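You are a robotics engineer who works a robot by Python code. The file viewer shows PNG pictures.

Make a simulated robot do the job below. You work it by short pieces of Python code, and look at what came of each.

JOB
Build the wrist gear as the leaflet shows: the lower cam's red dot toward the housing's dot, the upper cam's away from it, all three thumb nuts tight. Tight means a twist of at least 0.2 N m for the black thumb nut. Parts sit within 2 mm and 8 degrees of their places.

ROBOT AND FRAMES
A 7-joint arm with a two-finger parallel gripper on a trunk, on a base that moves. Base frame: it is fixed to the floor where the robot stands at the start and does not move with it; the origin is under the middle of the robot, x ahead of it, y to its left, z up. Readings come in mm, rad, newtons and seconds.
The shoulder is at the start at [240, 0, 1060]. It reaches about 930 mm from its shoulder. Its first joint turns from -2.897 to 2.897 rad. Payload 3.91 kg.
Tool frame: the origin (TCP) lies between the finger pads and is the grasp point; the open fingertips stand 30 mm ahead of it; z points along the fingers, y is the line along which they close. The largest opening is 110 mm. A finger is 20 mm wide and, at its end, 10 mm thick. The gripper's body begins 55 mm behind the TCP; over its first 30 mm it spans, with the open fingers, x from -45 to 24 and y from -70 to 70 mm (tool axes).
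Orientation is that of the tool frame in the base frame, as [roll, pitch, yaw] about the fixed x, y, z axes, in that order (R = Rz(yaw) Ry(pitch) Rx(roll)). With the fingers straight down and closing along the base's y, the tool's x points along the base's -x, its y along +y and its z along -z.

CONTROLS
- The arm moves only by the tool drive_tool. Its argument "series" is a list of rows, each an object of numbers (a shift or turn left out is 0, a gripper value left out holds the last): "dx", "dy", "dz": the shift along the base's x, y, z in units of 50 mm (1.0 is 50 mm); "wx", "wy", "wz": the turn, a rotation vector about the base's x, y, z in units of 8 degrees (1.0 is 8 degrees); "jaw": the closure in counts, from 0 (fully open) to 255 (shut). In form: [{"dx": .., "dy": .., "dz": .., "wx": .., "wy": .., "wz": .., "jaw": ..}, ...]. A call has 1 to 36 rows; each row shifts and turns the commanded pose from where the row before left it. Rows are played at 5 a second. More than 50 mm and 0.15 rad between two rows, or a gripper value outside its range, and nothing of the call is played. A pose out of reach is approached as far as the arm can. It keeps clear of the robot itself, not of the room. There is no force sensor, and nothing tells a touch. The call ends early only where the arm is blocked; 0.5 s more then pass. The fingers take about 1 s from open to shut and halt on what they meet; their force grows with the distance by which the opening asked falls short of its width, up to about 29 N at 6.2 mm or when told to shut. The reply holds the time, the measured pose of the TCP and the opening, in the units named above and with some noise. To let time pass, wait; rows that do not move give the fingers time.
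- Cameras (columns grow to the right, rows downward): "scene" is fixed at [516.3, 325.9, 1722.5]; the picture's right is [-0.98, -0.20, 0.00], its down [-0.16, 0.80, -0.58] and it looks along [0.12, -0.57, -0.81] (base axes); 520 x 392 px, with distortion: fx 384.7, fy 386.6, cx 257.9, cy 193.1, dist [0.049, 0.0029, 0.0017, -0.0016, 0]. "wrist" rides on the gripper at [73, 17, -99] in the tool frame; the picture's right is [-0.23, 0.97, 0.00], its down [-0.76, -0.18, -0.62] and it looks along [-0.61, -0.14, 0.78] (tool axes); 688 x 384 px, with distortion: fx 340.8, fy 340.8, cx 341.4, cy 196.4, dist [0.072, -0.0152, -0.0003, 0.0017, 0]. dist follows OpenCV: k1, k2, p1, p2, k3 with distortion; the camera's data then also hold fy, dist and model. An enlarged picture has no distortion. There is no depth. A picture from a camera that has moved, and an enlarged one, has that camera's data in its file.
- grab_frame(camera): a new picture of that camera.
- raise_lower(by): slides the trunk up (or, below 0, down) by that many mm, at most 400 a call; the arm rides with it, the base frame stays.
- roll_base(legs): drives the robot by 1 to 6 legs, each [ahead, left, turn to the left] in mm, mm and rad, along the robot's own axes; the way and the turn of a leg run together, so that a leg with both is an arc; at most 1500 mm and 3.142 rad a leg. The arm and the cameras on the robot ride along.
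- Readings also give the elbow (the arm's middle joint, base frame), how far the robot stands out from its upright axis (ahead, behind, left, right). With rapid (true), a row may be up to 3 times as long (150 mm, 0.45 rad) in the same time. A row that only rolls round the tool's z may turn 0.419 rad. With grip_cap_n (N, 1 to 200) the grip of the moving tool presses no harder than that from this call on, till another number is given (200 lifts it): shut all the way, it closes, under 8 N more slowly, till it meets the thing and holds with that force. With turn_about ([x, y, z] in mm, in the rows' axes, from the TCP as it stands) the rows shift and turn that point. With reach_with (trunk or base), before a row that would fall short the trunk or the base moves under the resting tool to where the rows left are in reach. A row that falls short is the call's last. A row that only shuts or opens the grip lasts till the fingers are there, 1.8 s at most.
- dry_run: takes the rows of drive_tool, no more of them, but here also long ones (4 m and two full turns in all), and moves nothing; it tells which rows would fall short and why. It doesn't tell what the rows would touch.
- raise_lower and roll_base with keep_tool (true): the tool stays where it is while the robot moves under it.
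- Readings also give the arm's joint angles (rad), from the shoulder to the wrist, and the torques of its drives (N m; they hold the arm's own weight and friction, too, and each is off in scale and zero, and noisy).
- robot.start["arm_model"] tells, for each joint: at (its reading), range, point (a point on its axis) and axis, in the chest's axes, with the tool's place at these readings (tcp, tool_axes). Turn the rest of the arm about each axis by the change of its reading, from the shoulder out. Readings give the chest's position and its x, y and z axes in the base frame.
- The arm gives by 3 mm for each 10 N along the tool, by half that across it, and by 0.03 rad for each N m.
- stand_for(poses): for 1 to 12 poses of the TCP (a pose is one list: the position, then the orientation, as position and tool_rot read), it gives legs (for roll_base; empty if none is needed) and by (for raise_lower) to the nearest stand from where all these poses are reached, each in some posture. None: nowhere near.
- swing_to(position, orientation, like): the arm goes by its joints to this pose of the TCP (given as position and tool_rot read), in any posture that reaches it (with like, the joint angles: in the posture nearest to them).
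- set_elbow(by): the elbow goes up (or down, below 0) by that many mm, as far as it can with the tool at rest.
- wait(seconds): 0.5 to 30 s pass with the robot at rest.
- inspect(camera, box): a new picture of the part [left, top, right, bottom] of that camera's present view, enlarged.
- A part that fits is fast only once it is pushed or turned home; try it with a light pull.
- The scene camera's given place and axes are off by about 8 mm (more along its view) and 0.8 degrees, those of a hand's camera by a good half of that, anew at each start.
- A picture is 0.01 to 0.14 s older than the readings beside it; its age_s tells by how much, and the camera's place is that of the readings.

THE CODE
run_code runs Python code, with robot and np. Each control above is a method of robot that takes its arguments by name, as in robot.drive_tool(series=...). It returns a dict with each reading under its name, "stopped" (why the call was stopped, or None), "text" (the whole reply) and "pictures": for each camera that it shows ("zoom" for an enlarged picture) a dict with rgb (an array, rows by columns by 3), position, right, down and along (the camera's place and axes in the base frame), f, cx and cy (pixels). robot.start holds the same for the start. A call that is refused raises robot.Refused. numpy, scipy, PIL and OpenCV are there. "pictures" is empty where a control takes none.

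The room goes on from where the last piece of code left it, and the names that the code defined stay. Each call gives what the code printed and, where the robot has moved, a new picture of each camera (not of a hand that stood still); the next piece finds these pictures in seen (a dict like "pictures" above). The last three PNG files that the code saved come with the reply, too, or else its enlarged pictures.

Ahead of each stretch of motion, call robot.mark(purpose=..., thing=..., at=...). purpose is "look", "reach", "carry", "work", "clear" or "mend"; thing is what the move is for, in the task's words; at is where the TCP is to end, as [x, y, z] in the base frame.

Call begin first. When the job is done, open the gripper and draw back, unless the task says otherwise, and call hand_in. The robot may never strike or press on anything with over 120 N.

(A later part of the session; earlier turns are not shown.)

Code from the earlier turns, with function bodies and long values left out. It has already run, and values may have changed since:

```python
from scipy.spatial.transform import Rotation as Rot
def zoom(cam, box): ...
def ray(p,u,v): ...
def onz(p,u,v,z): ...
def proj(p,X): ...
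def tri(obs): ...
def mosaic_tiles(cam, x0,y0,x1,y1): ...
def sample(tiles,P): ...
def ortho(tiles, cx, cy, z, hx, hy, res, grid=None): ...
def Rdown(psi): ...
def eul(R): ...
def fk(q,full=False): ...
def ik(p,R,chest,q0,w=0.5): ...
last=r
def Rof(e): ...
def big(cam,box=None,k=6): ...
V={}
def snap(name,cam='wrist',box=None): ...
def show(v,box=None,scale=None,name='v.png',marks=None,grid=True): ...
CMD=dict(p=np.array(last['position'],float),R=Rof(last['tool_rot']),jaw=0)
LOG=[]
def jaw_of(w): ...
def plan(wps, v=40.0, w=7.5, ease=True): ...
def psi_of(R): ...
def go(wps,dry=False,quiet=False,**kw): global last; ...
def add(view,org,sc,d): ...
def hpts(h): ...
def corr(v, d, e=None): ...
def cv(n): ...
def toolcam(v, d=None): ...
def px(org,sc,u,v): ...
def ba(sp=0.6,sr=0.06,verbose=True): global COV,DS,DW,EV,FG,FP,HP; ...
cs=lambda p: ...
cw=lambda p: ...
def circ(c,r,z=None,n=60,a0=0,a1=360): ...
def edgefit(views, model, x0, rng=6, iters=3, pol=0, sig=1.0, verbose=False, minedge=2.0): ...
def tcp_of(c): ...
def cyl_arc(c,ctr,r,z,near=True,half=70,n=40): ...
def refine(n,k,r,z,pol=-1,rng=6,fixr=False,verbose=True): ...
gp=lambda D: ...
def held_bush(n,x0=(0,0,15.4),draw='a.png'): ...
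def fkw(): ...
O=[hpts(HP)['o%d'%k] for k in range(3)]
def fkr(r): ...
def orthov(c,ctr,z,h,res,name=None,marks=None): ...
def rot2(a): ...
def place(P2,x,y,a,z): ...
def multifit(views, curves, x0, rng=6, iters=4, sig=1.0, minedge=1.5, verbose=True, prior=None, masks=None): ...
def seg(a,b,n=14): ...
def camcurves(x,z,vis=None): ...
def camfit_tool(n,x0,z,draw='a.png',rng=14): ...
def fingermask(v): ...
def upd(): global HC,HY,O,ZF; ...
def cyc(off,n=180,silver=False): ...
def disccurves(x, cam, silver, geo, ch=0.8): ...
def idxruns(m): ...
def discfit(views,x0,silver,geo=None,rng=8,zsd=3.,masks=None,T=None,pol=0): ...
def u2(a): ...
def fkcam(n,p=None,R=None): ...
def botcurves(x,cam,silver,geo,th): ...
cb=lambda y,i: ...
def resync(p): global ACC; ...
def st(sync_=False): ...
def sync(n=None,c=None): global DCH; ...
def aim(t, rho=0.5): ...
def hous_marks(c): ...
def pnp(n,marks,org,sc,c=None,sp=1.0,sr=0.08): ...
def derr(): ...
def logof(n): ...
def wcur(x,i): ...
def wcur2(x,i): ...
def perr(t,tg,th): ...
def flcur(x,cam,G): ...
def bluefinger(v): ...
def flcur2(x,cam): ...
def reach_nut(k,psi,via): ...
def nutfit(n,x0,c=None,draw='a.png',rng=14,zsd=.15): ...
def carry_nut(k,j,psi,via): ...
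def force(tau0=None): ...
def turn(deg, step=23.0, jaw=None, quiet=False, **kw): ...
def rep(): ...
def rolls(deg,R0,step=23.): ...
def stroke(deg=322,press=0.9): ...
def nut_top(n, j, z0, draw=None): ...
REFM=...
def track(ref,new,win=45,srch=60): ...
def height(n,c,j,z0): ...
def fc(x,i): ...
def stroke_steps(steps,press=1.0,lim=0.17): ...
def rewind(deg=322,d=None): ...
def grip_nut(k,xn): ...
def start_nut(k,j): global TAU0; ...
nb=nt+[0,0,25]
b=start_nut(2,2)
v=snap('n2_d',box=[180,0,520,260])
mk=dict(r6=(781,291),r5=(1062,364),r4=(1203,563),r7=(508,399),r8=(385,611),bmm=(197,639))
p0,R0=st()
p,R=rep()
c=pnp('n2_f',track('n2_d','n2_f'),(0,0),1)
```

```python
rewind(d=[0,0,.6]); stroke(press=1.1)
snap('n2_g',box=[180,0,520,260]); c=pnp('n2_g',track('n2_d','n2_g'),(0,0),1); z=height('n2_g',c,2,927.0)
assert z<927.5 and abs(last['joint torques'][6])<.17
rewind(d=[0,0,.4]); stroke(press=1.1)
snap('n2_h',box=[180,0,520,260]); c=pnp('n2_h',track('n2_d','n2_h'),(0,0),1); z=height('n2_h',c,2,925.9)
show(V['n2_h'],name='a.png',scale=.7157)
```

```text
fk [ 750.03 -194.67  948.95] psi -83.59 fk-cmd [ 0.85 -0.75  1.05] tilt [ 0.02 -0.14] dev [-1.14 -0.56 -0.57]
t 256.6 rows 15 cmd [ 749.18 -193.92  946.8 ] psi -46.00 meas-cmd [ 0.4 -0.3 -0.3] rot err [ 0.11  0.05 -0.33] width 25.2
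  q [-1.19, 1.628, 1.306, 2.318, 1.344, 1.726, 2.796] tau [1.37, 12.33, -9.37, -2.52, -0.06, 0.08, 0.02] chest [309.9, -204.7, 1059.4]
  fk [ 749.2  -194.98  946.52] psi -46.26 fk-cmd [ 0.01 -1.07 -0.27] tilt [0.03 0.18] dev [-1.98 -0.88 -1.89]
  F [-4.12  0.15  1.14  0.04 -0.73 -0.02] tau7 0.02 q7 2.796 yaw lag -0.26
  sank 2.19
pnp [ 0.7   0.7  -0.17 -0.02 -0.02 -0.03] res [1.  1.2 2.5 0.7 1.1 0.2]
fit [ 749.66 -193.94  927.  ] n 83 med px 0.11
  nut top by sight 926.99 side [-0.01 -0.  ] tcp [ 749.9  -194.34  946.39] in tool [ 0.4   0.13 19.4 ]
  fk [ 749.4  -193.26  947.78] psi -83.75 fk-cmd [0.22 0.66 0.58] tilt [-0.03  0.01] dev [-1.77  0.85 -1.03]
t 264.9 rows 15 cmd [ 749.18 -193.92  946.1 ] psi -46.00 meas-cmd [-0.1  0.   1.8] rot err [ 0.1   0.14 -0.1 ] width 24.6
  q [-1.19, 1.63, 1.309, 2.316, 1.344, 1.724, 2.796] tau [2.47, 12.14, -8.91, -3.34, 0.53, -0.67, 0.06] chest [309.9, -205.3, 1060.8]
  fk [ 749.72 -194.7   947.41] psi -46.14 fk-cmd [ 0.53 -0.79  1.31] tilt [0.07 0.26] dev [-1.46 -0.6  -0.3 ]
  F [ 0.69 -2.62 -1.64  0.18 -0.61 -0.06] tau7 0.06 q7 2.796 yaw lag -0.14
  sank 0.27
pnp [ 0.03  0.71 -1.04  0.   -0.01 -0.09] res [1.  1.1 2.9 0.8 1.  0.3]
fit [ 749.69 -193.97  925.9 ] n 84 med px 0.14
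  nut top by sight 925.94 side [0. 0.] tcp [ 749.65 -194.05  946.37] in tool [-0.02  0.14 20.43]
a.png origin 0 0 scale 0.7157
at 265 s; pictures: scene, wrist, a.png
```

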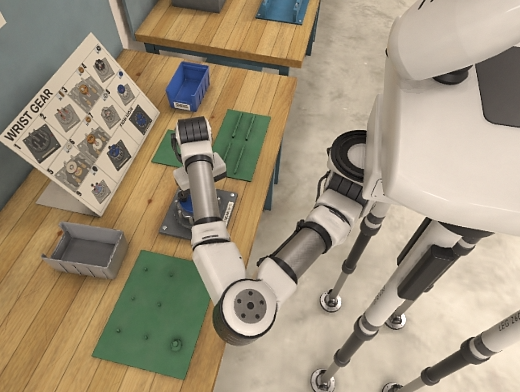

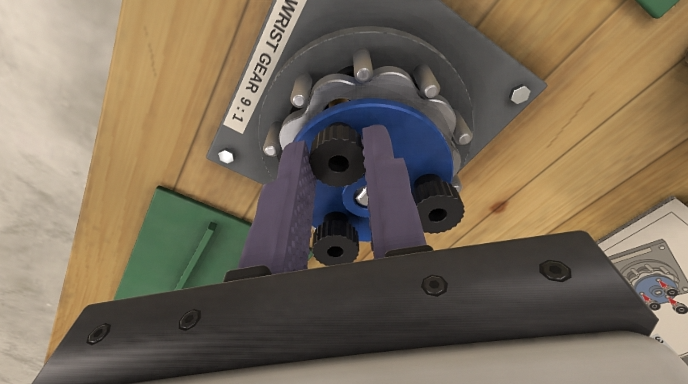

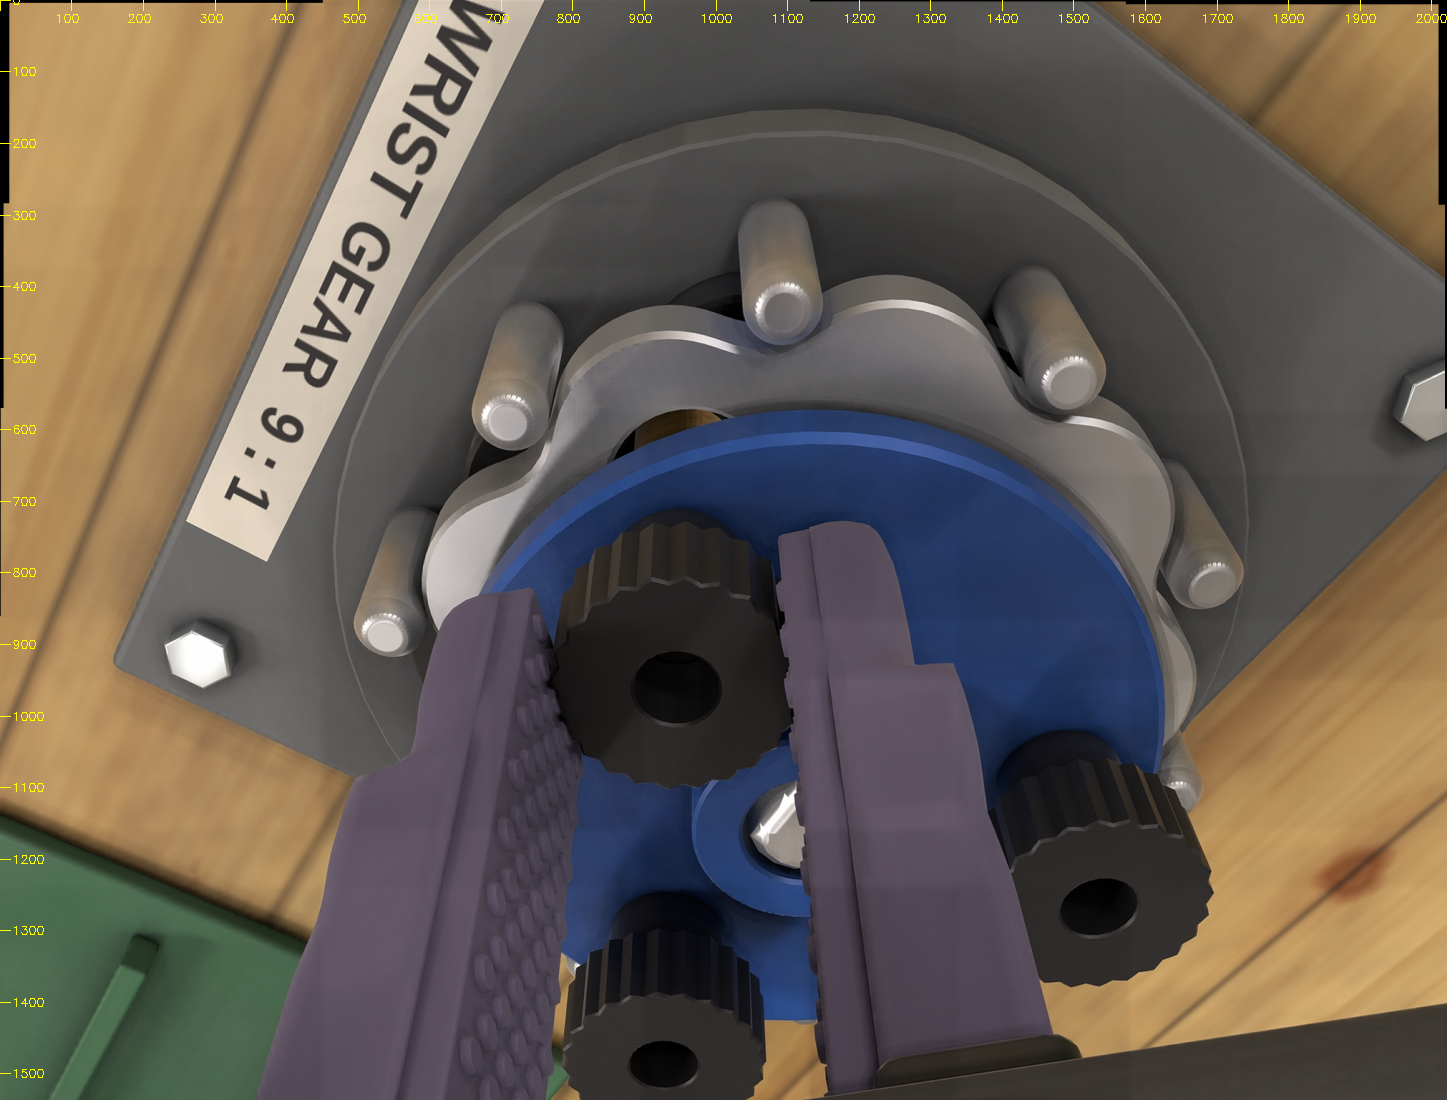

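```python
rewind(d=[0,0,-.2]); tot=stroke_steps([115,23,23,23,23,23,23,23],press=.6,lim=.2); print(tot)
snap('k0',box=[280,90,394,200]); show(V['k0'],name='a.png')
```

```text
fk [ 750.02 -193.99  945.91] psi -84.05 fk-cmd [ 0.84 -0.08  0.01] tilt [-0.07 -0.1 ] dev [-1.15  0.11 -1.6 ]
turned 115 width 24.4
  fk [ 750.04 -194.94  946.77] psi 160.59 fk-cmd [ 0.85 -1.02  1.48] tilt [-0.25 -0.43] dev [-1.14 -0.83 -0.14]
  F [-8.03  4.81  1.65 -0.2  -0.7  -0.06] tau7 0.06 q7 -0.805 yaw lag -0.41
turned 138 width 24.3
  fk [ 750.24 -194.57  945.93] psi 137.66 fk-cmd [ 1.06 -0.65  0.63] tilt [-0.36 -0.27] dev [-0.93 -0.47 -0.98]
  F [-5.02  4.08  2.79  0.01 -0.85  0.01] tau7 -0.01 q7 -0.403 yaw lag -0.34
turned 161 width 24.3
  fk [ 749.76 -194.82  945.2 ] psi 115.24 fk-cmd [ 0.58 -0.9  -0.1 ] tilt [-0.31 -0.1 ] dev [-1.41 -0.71 -1.71]
  F [-5.23  2.91  1.5   0.2  -0.89 -0.12] tau7 0.13 q7 -0.007 yaw lag 0.24
turned 184 width 25.0
  fk [ 749.76 -193.79  945.3 ] psi 92.39 fk-cmd [ 0.58  0.13 -0.  ] tilt [-0.25 -0.02] dev [-1.41  0.32 -1.62]
  F [-2.36  4.74  0.94 -0.12 -0.87 -0.28] tau7 0.28 q7 0.386 yaw lag 0.39
184
a.png origin 0 0 scale 1.6794
at 273 s; pictures: scene, wrist, a.png
```

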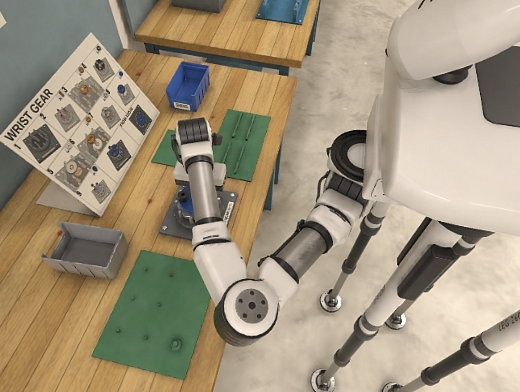

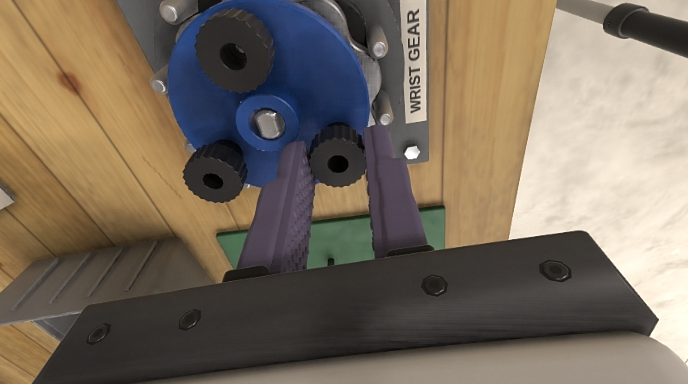

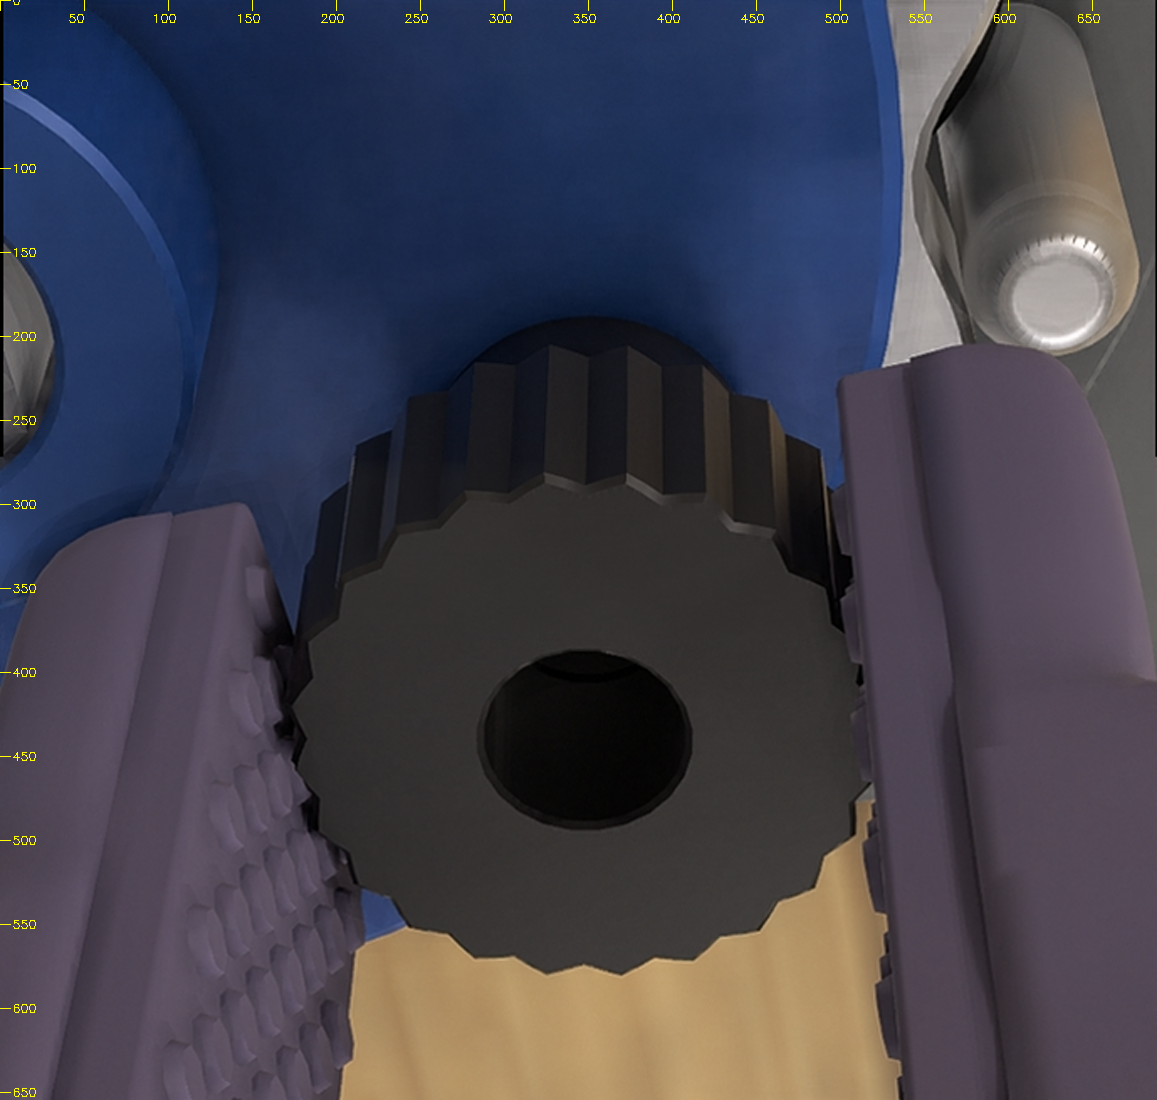

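```python
turn(-8); rep()
snap('k1',box=[280,90,394,200]); show(V['k1'],name='a.png')
ts=[robot.grab_frame(camera='wrist').get('joint torques') for i in range(6)]; print(ts)
```

```text
t 273.8 rows 1 cmd [ 749.18 -193.92  945.3 ] psi 84.00 meas-cmd [1.8 1.1 0.2] rot err [-0.2   0.28  0.54] width 25.2
  q [-1.204, 1.648, 1.33, 2.32, 1.344, 1.691, 0.527] tau [2.04, 12.87, -9.83, -2.93, 0.13, -0.21, 0.19] chest [310.8, -205.1, 1062.0]
  fk [ 749.66 -193.26  944.19] psi 84.54 fk-cmd [ 0.48  0.65 -1.11] tilt [-0.2   0.21] dev [-1.51  0.84 -2.72]
  F [-2.01 -1.2   2.59  0.16 -0.62 -0.19] tau7 0.19 q7 0.527 yaw lag 0.54
a.png origin 0 0 scale 1.6794
[None, None, None, None, None, None]
at 274 s; pictures: scene, wrist, a.png
```

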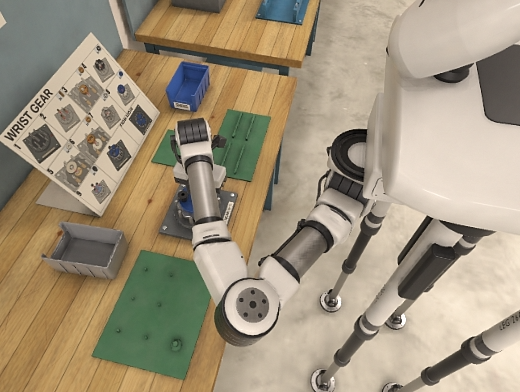

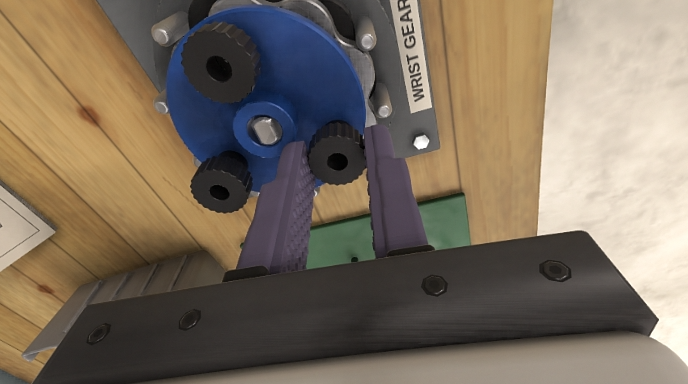

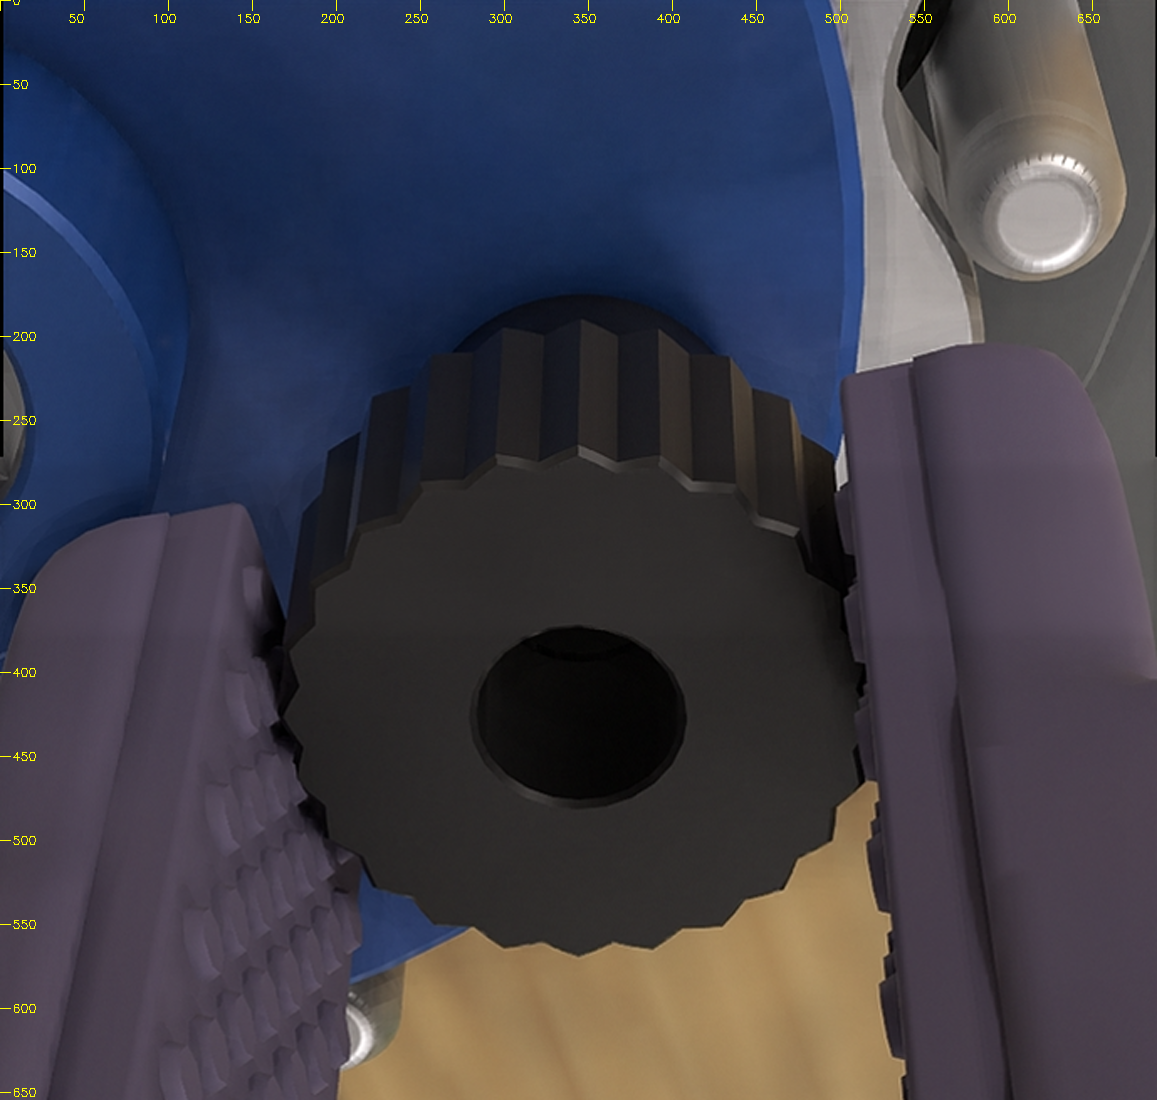

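```python
for L in LOG:
    r=L['r']
    if r['clock']>150 and r['width']<27 and r['width']>23 and L['cmd'][2]<950 and L['cmd'][2]>940:
        Rm=Rof(r['tool_rot']); print(r['clock'],L['cmd'].round(1),'psi %.0f'%psi_of(L['Rc']),'tau7',r['joint torques'][6],'w',r['width'],'lag %.2f'%np.degrees(Rot.from_matrix(Rm@L['Rc'].T).as_rotvec()[2]))
fr=[L['r']['joint torques'][6] for L in LOG if L['r']['width']>30]; print('free tau7',np.mean(fr),np.std(fr),len(fr))
ws=[robot.wait(seconds=.5) for i in range(4)]; print([(w['joint torques'][6],w['joint angles'][6],w['width']) for w in ws])
```

```text
154.1 [ 776.8 -244.1  948.4] psi -88 tau7 0.04 w 24.9 lag 0.19
157.6 [ 776.8 -244.1  947.3] psi -50 tau7 0.03 w 24.9 lag -0.22
162.5 [ 776.8 -244.1  948.1] psi -88 tau7 -0.01 w 24.6 lag 0.19
164.6 [ 776.8 -244.1  947.1] psi 111 tau7 0.0 w 24.6 lag -0.33
165.8 [ 776.8 -244.1  947.1] psi 19 tau7 0.02 w 24.6 lag -0.34
166.7 [ 776.8 -244.1  947.1] psi -50 tau7 0.08 w 24.6 lag -0.11
171.7 [ 777.4 -244.4  947.4] psi -88 tau7 0.02 w 24.5 lag 0.02
172.8 [ 777.4 -244.4  946.6] psi -134 tau7 0.04 w 24.5 lag -0.28
173.7 [ 777.4 -244.4  946.6] psi -180 tau7 0.09 w 24.5 lag 0.00
174.6 [ 777.4 -244.4  946.6] psi 134 tau7 0.05 w 24.5 lag -0.24
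175.4 [ 777.4 -244.4  946.6] psi 88 tau7 0.38 w 24.8 lag 0.61
176.1 [ 777.4 -244.4  946.6] psi 80 tau7 0.28 w 25.0 lag 0.13
199.7 [ 806.9 -195.2  949.2] psi -43 tau7 0.11 w 24.9 lag 0.22
204.5 [ 806.9 -195.2  949.2] psi -81 tau7 0.01 w 25.1 lag 0.12
207.9 [ 806.9 -195.2  948.1] psi -43 tau7 0.06 w 25.1 lag -0.12
212.8 [ 806.9 -195.2  948.4] psi -81 tau7 0.03 w 24.9 lag -0.22
216.3 [ 806.9 -195.2  947.3] psi -43 tau7 0.03 w 24.9 lag -0.01
221.1 [ 806.9 -195.2  947.1] psi -81 tau7 0.01 w 24.4 lag 0.06
222.8 [ 806.9 -195.2  946.5] psi 164 tau7 0.05 w 24.4 lag 0.07
223.4 [ 806.9 -195.2  946.5] psi 141 tau7 0.07 w 24.4 lag 0.04
224.0 [ 806.9 -195.2  946.5] psi 118 tau7 0.19 w 24.4 lag 0.12
224.7 [ 806.9 -195.2  946.5] psi 95 tau7 0.36 w 24.8 lag 0.55
225.3 [ 806.9 -195.2  946.5] psi 89 tau7 0.26 w 25.2 lag 0.47
236.2 [ 748.9 -195.   948.3] psi -84 tau7 -0.07 w 24.4 lag 0.09
239.5 [ 748.9 -195.   948.3] psi -46 tau7 0.05 w 24.7 lag 0.13
244.5 [ 749.2 -193.9  948.3] psi -84 tau7 0.02 w 24.8 lag 0.14
248.1 [ 749.2 -193.9  947.3] psi -46 tau7 0.08 w 24.7 lag -0.04
253.1 [ 749.2 -193.9  947.9] psi -84 tau7 0.0 w 25.2 lag -0.14
256.6 [ 749.2 -193.9  946.8] psi -46 tau7 0.02 w 25.2 lag -0.33
261.4 [ 749.2 -193.9  947.2] psi -84 tau7 0.01 w 24.6 lag 0.14
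264.9 [ 749.2 -193.9  946.1] psi -46 tau7 0.06 w 24.6 lag -0.10
269.7 [ 749.2 -193.9  945.9] psi -84 tau7 0.08 w 24.4 lag -0.09
271.4 [ 749.2 -193.9  945.3] psi 161 tau7 0.06 w 24.4 lag -0.25
272.0 [ 749.2 -193.9  945.3] psi 138 tau7 -0.01 w 24.3 lag -0.46
272.5 [ 749.2 -193.9  945.3] psi 115 tau7 0.13 w 24.3 lag 0.14
273.3 [ 749.2 -193.9  945.3] psi 92 tau7 0.28 w 25.0 lag 0.28
273.8 [ 749.2 -193.9  945.3] psi 84 tau7 0.19 w 25.2 lag 0.54
free tau7 0.02333333333333334 0.03536656119548027 63
[(0.19, 0.532, 25.1), (0.19, 0.532, 25.1), (0.16, 0.532, 25.1), (0.03, 0.534, 25.1)]
at 276 s; pictures: scene, wrist
```

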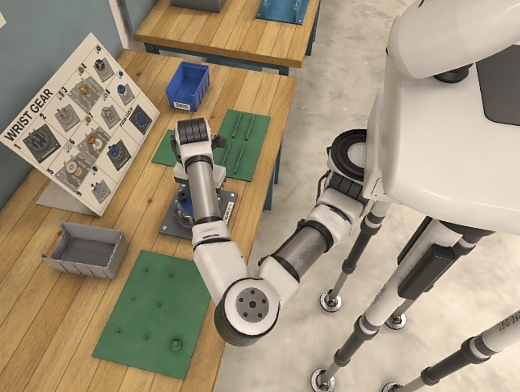

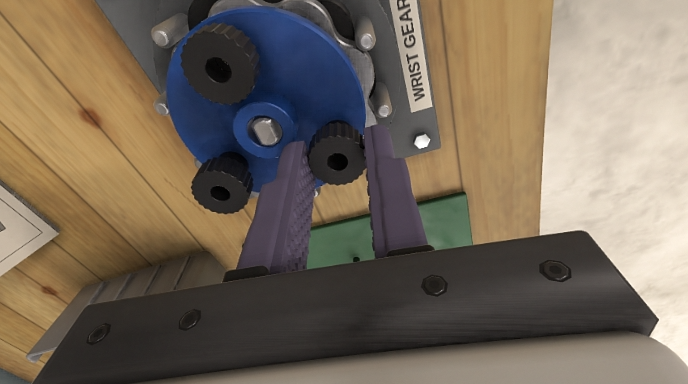

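```python
robot.mark(purpose='clear', thing='black thumb nut 3', at=[735,-265,1065])
p=CMD['p'].copy()
go([dict(open=40),dict(p=[p[0],p[1],970],v=24),dict(p=[735,-265,1065],open=110,v=34)]); st(True)
snap('fin',box=[250,20,470,210]); show(V['fin'],name='a.png')
```

```text
t 278.1 rows 7 cmd [ 735. -265. 1065.] psi 84.00 meas-cmd [-0.6  1.  -3.2] rot err [0.01 0.09 0.14] width 110.0
  q [-1.038, 1.916, 1.105, 2.197, 1.014, 1.716, 0.389] tau [0.92, 11.09, -8.73, -4.4, -0.03, -0.03, 0.1] chest [309.8, -204.6, 1061.5]
  fk [ 734.88 -264.72 1063.08] psi 84.22 fk-cmd [-0.12  0.28 -1.92] tilt [0.01 0.08] dev [-2.1   0.47 -3.53]
a.png origin 0 0 scale 0.9795
at 278 s; pictures: scene, wrist, a.png
```

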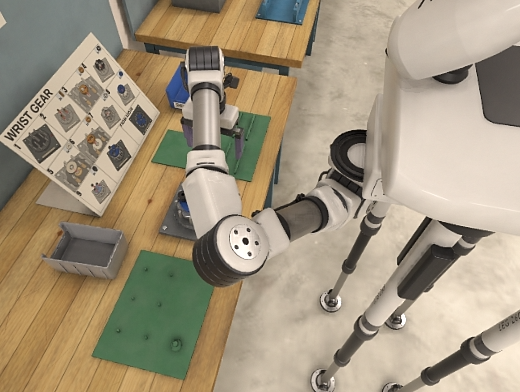

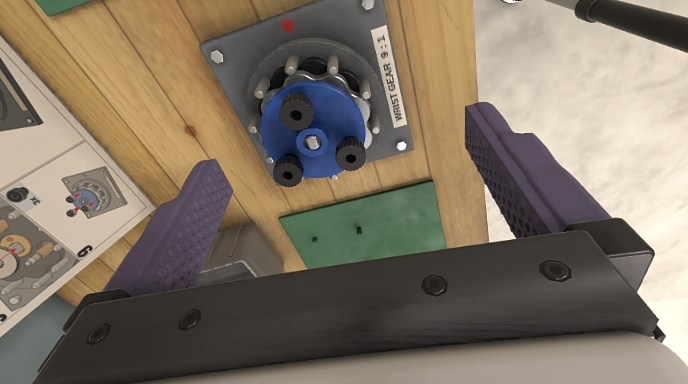

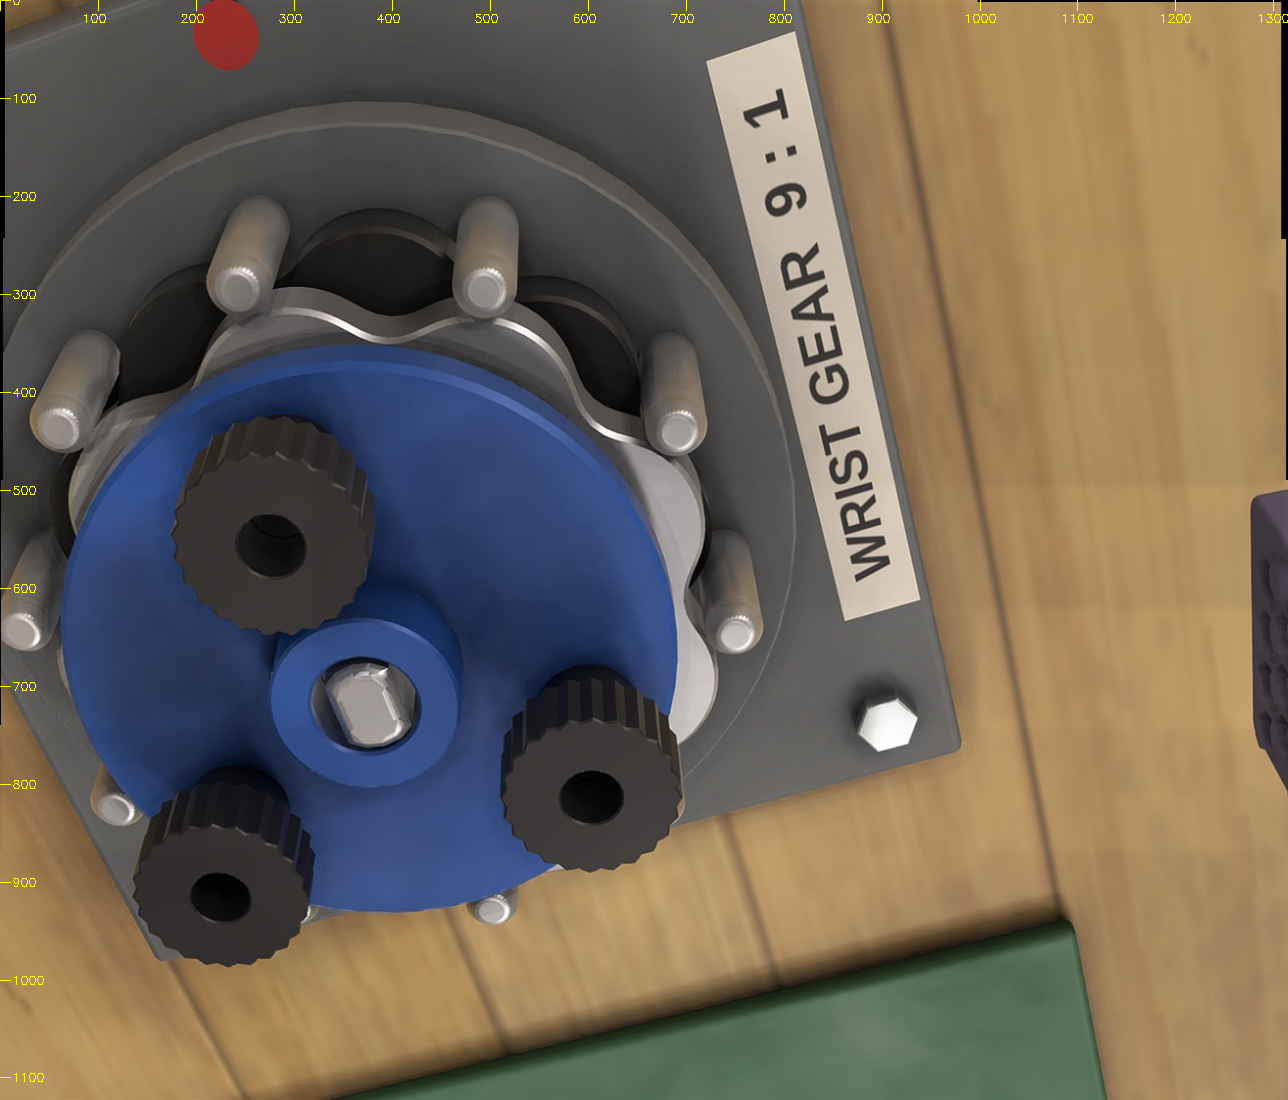

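```python
mk=dict(r0=(237,287),r9=(486,291),r1=(59,427),r8=(679,432),r7=(736,635),r2=(21,631),r3=(116,809),r5=(492,911),bmp=(887,724))
c=pnp('fin',mk,(0,0),.9795)
for j in range(3):
    try: height('fin',c,j,925.4)
    except Exception as e: print(j,'err',e)
snap('sL','scene',box=[0,25,165,220]); show(V['sL'],name='a.png')
snap('sM','scene',box=[30,50,290,390]); show(V['sM'],name='b.png')
```

```text
pnp [ 0.34  0.6  -0.91  0.02  0.    0.01] res [1.8 0.8 0.9 0.6 0.4 0.6 0.4 0.9 1. ]
fit [ 777.23 -244.11  925.4 ] n 79 med px 0.08
  nut top by sight 925.47 side [ 0.13 -0.1 ] tcp [ 735.21 -264.09 1062.19] in tool [-24.03 -39.98 136.68]
fit [ 806.85 -195.24  925.4 ] n 86 med px 0.04
  nut top by sight 925.48 side [ 0.06 -0.04] tcp [ 735.21 -264.09 1062.19] in tool [-75.6  -64.52 136.65]
fit [ 749.78 -194.08  925.4 ] n 77 med px 0.05
  nut top by sight 925.24 side [ 0.14 -0.04] tcp [ 735.21 -264.09 1062.19] in tool [-71.17  -7.67 136.96]
a.png origin 0 0 scale 0.954
b.png origin 0 0 scale 0.5459
at 278 s; pictures: a.png, b.png
```

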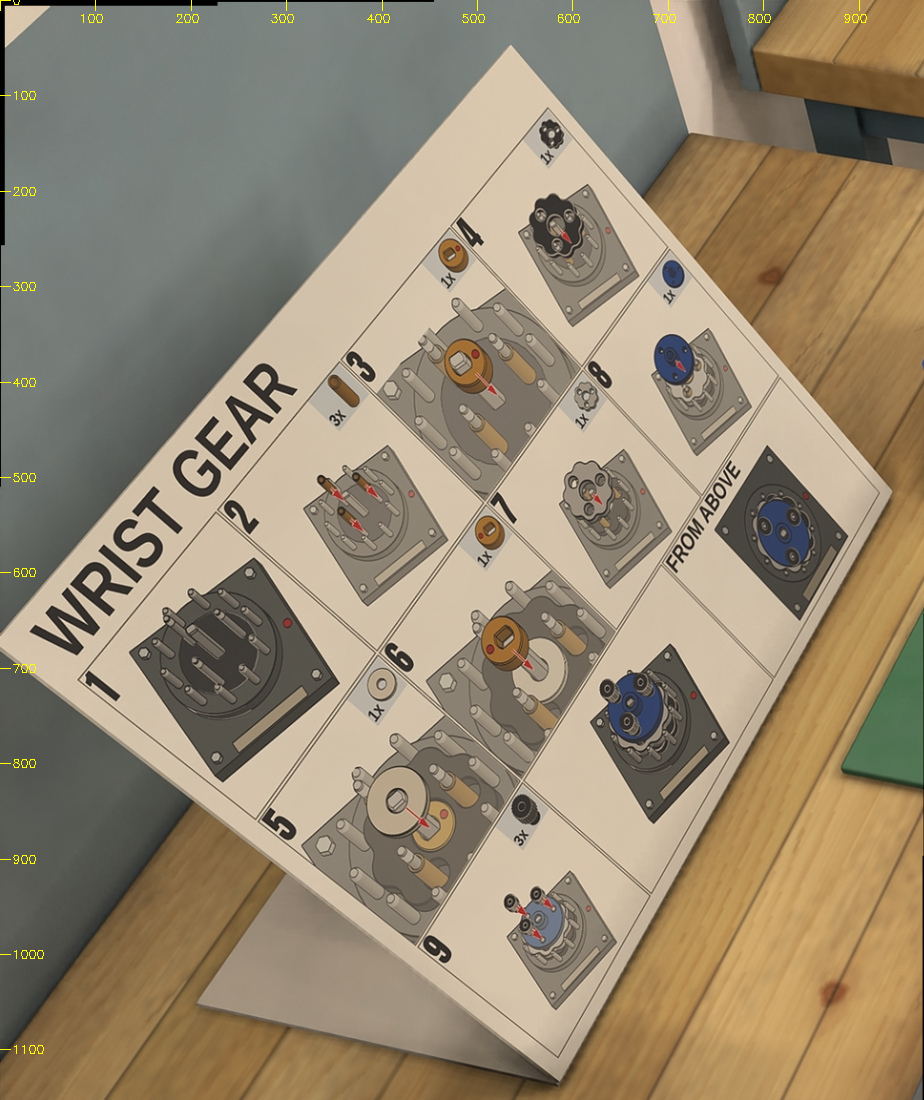

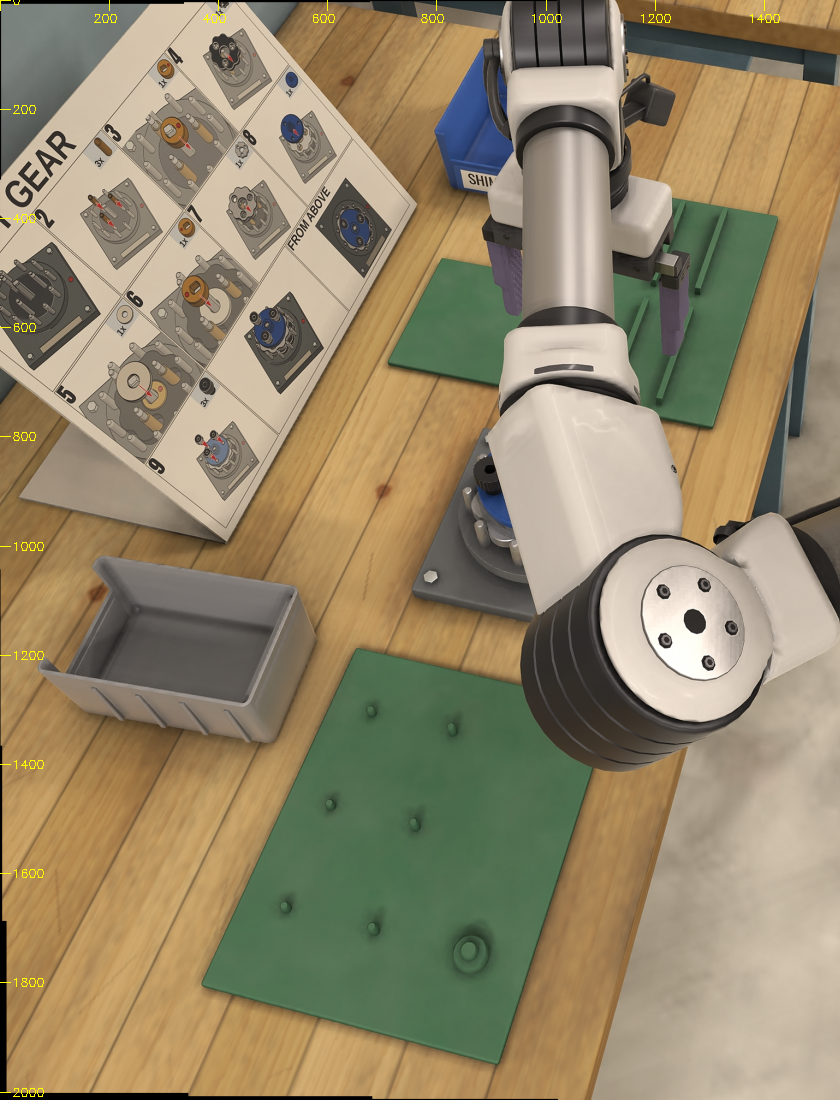

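Request:
hand_in()

```text
Handed in.
```

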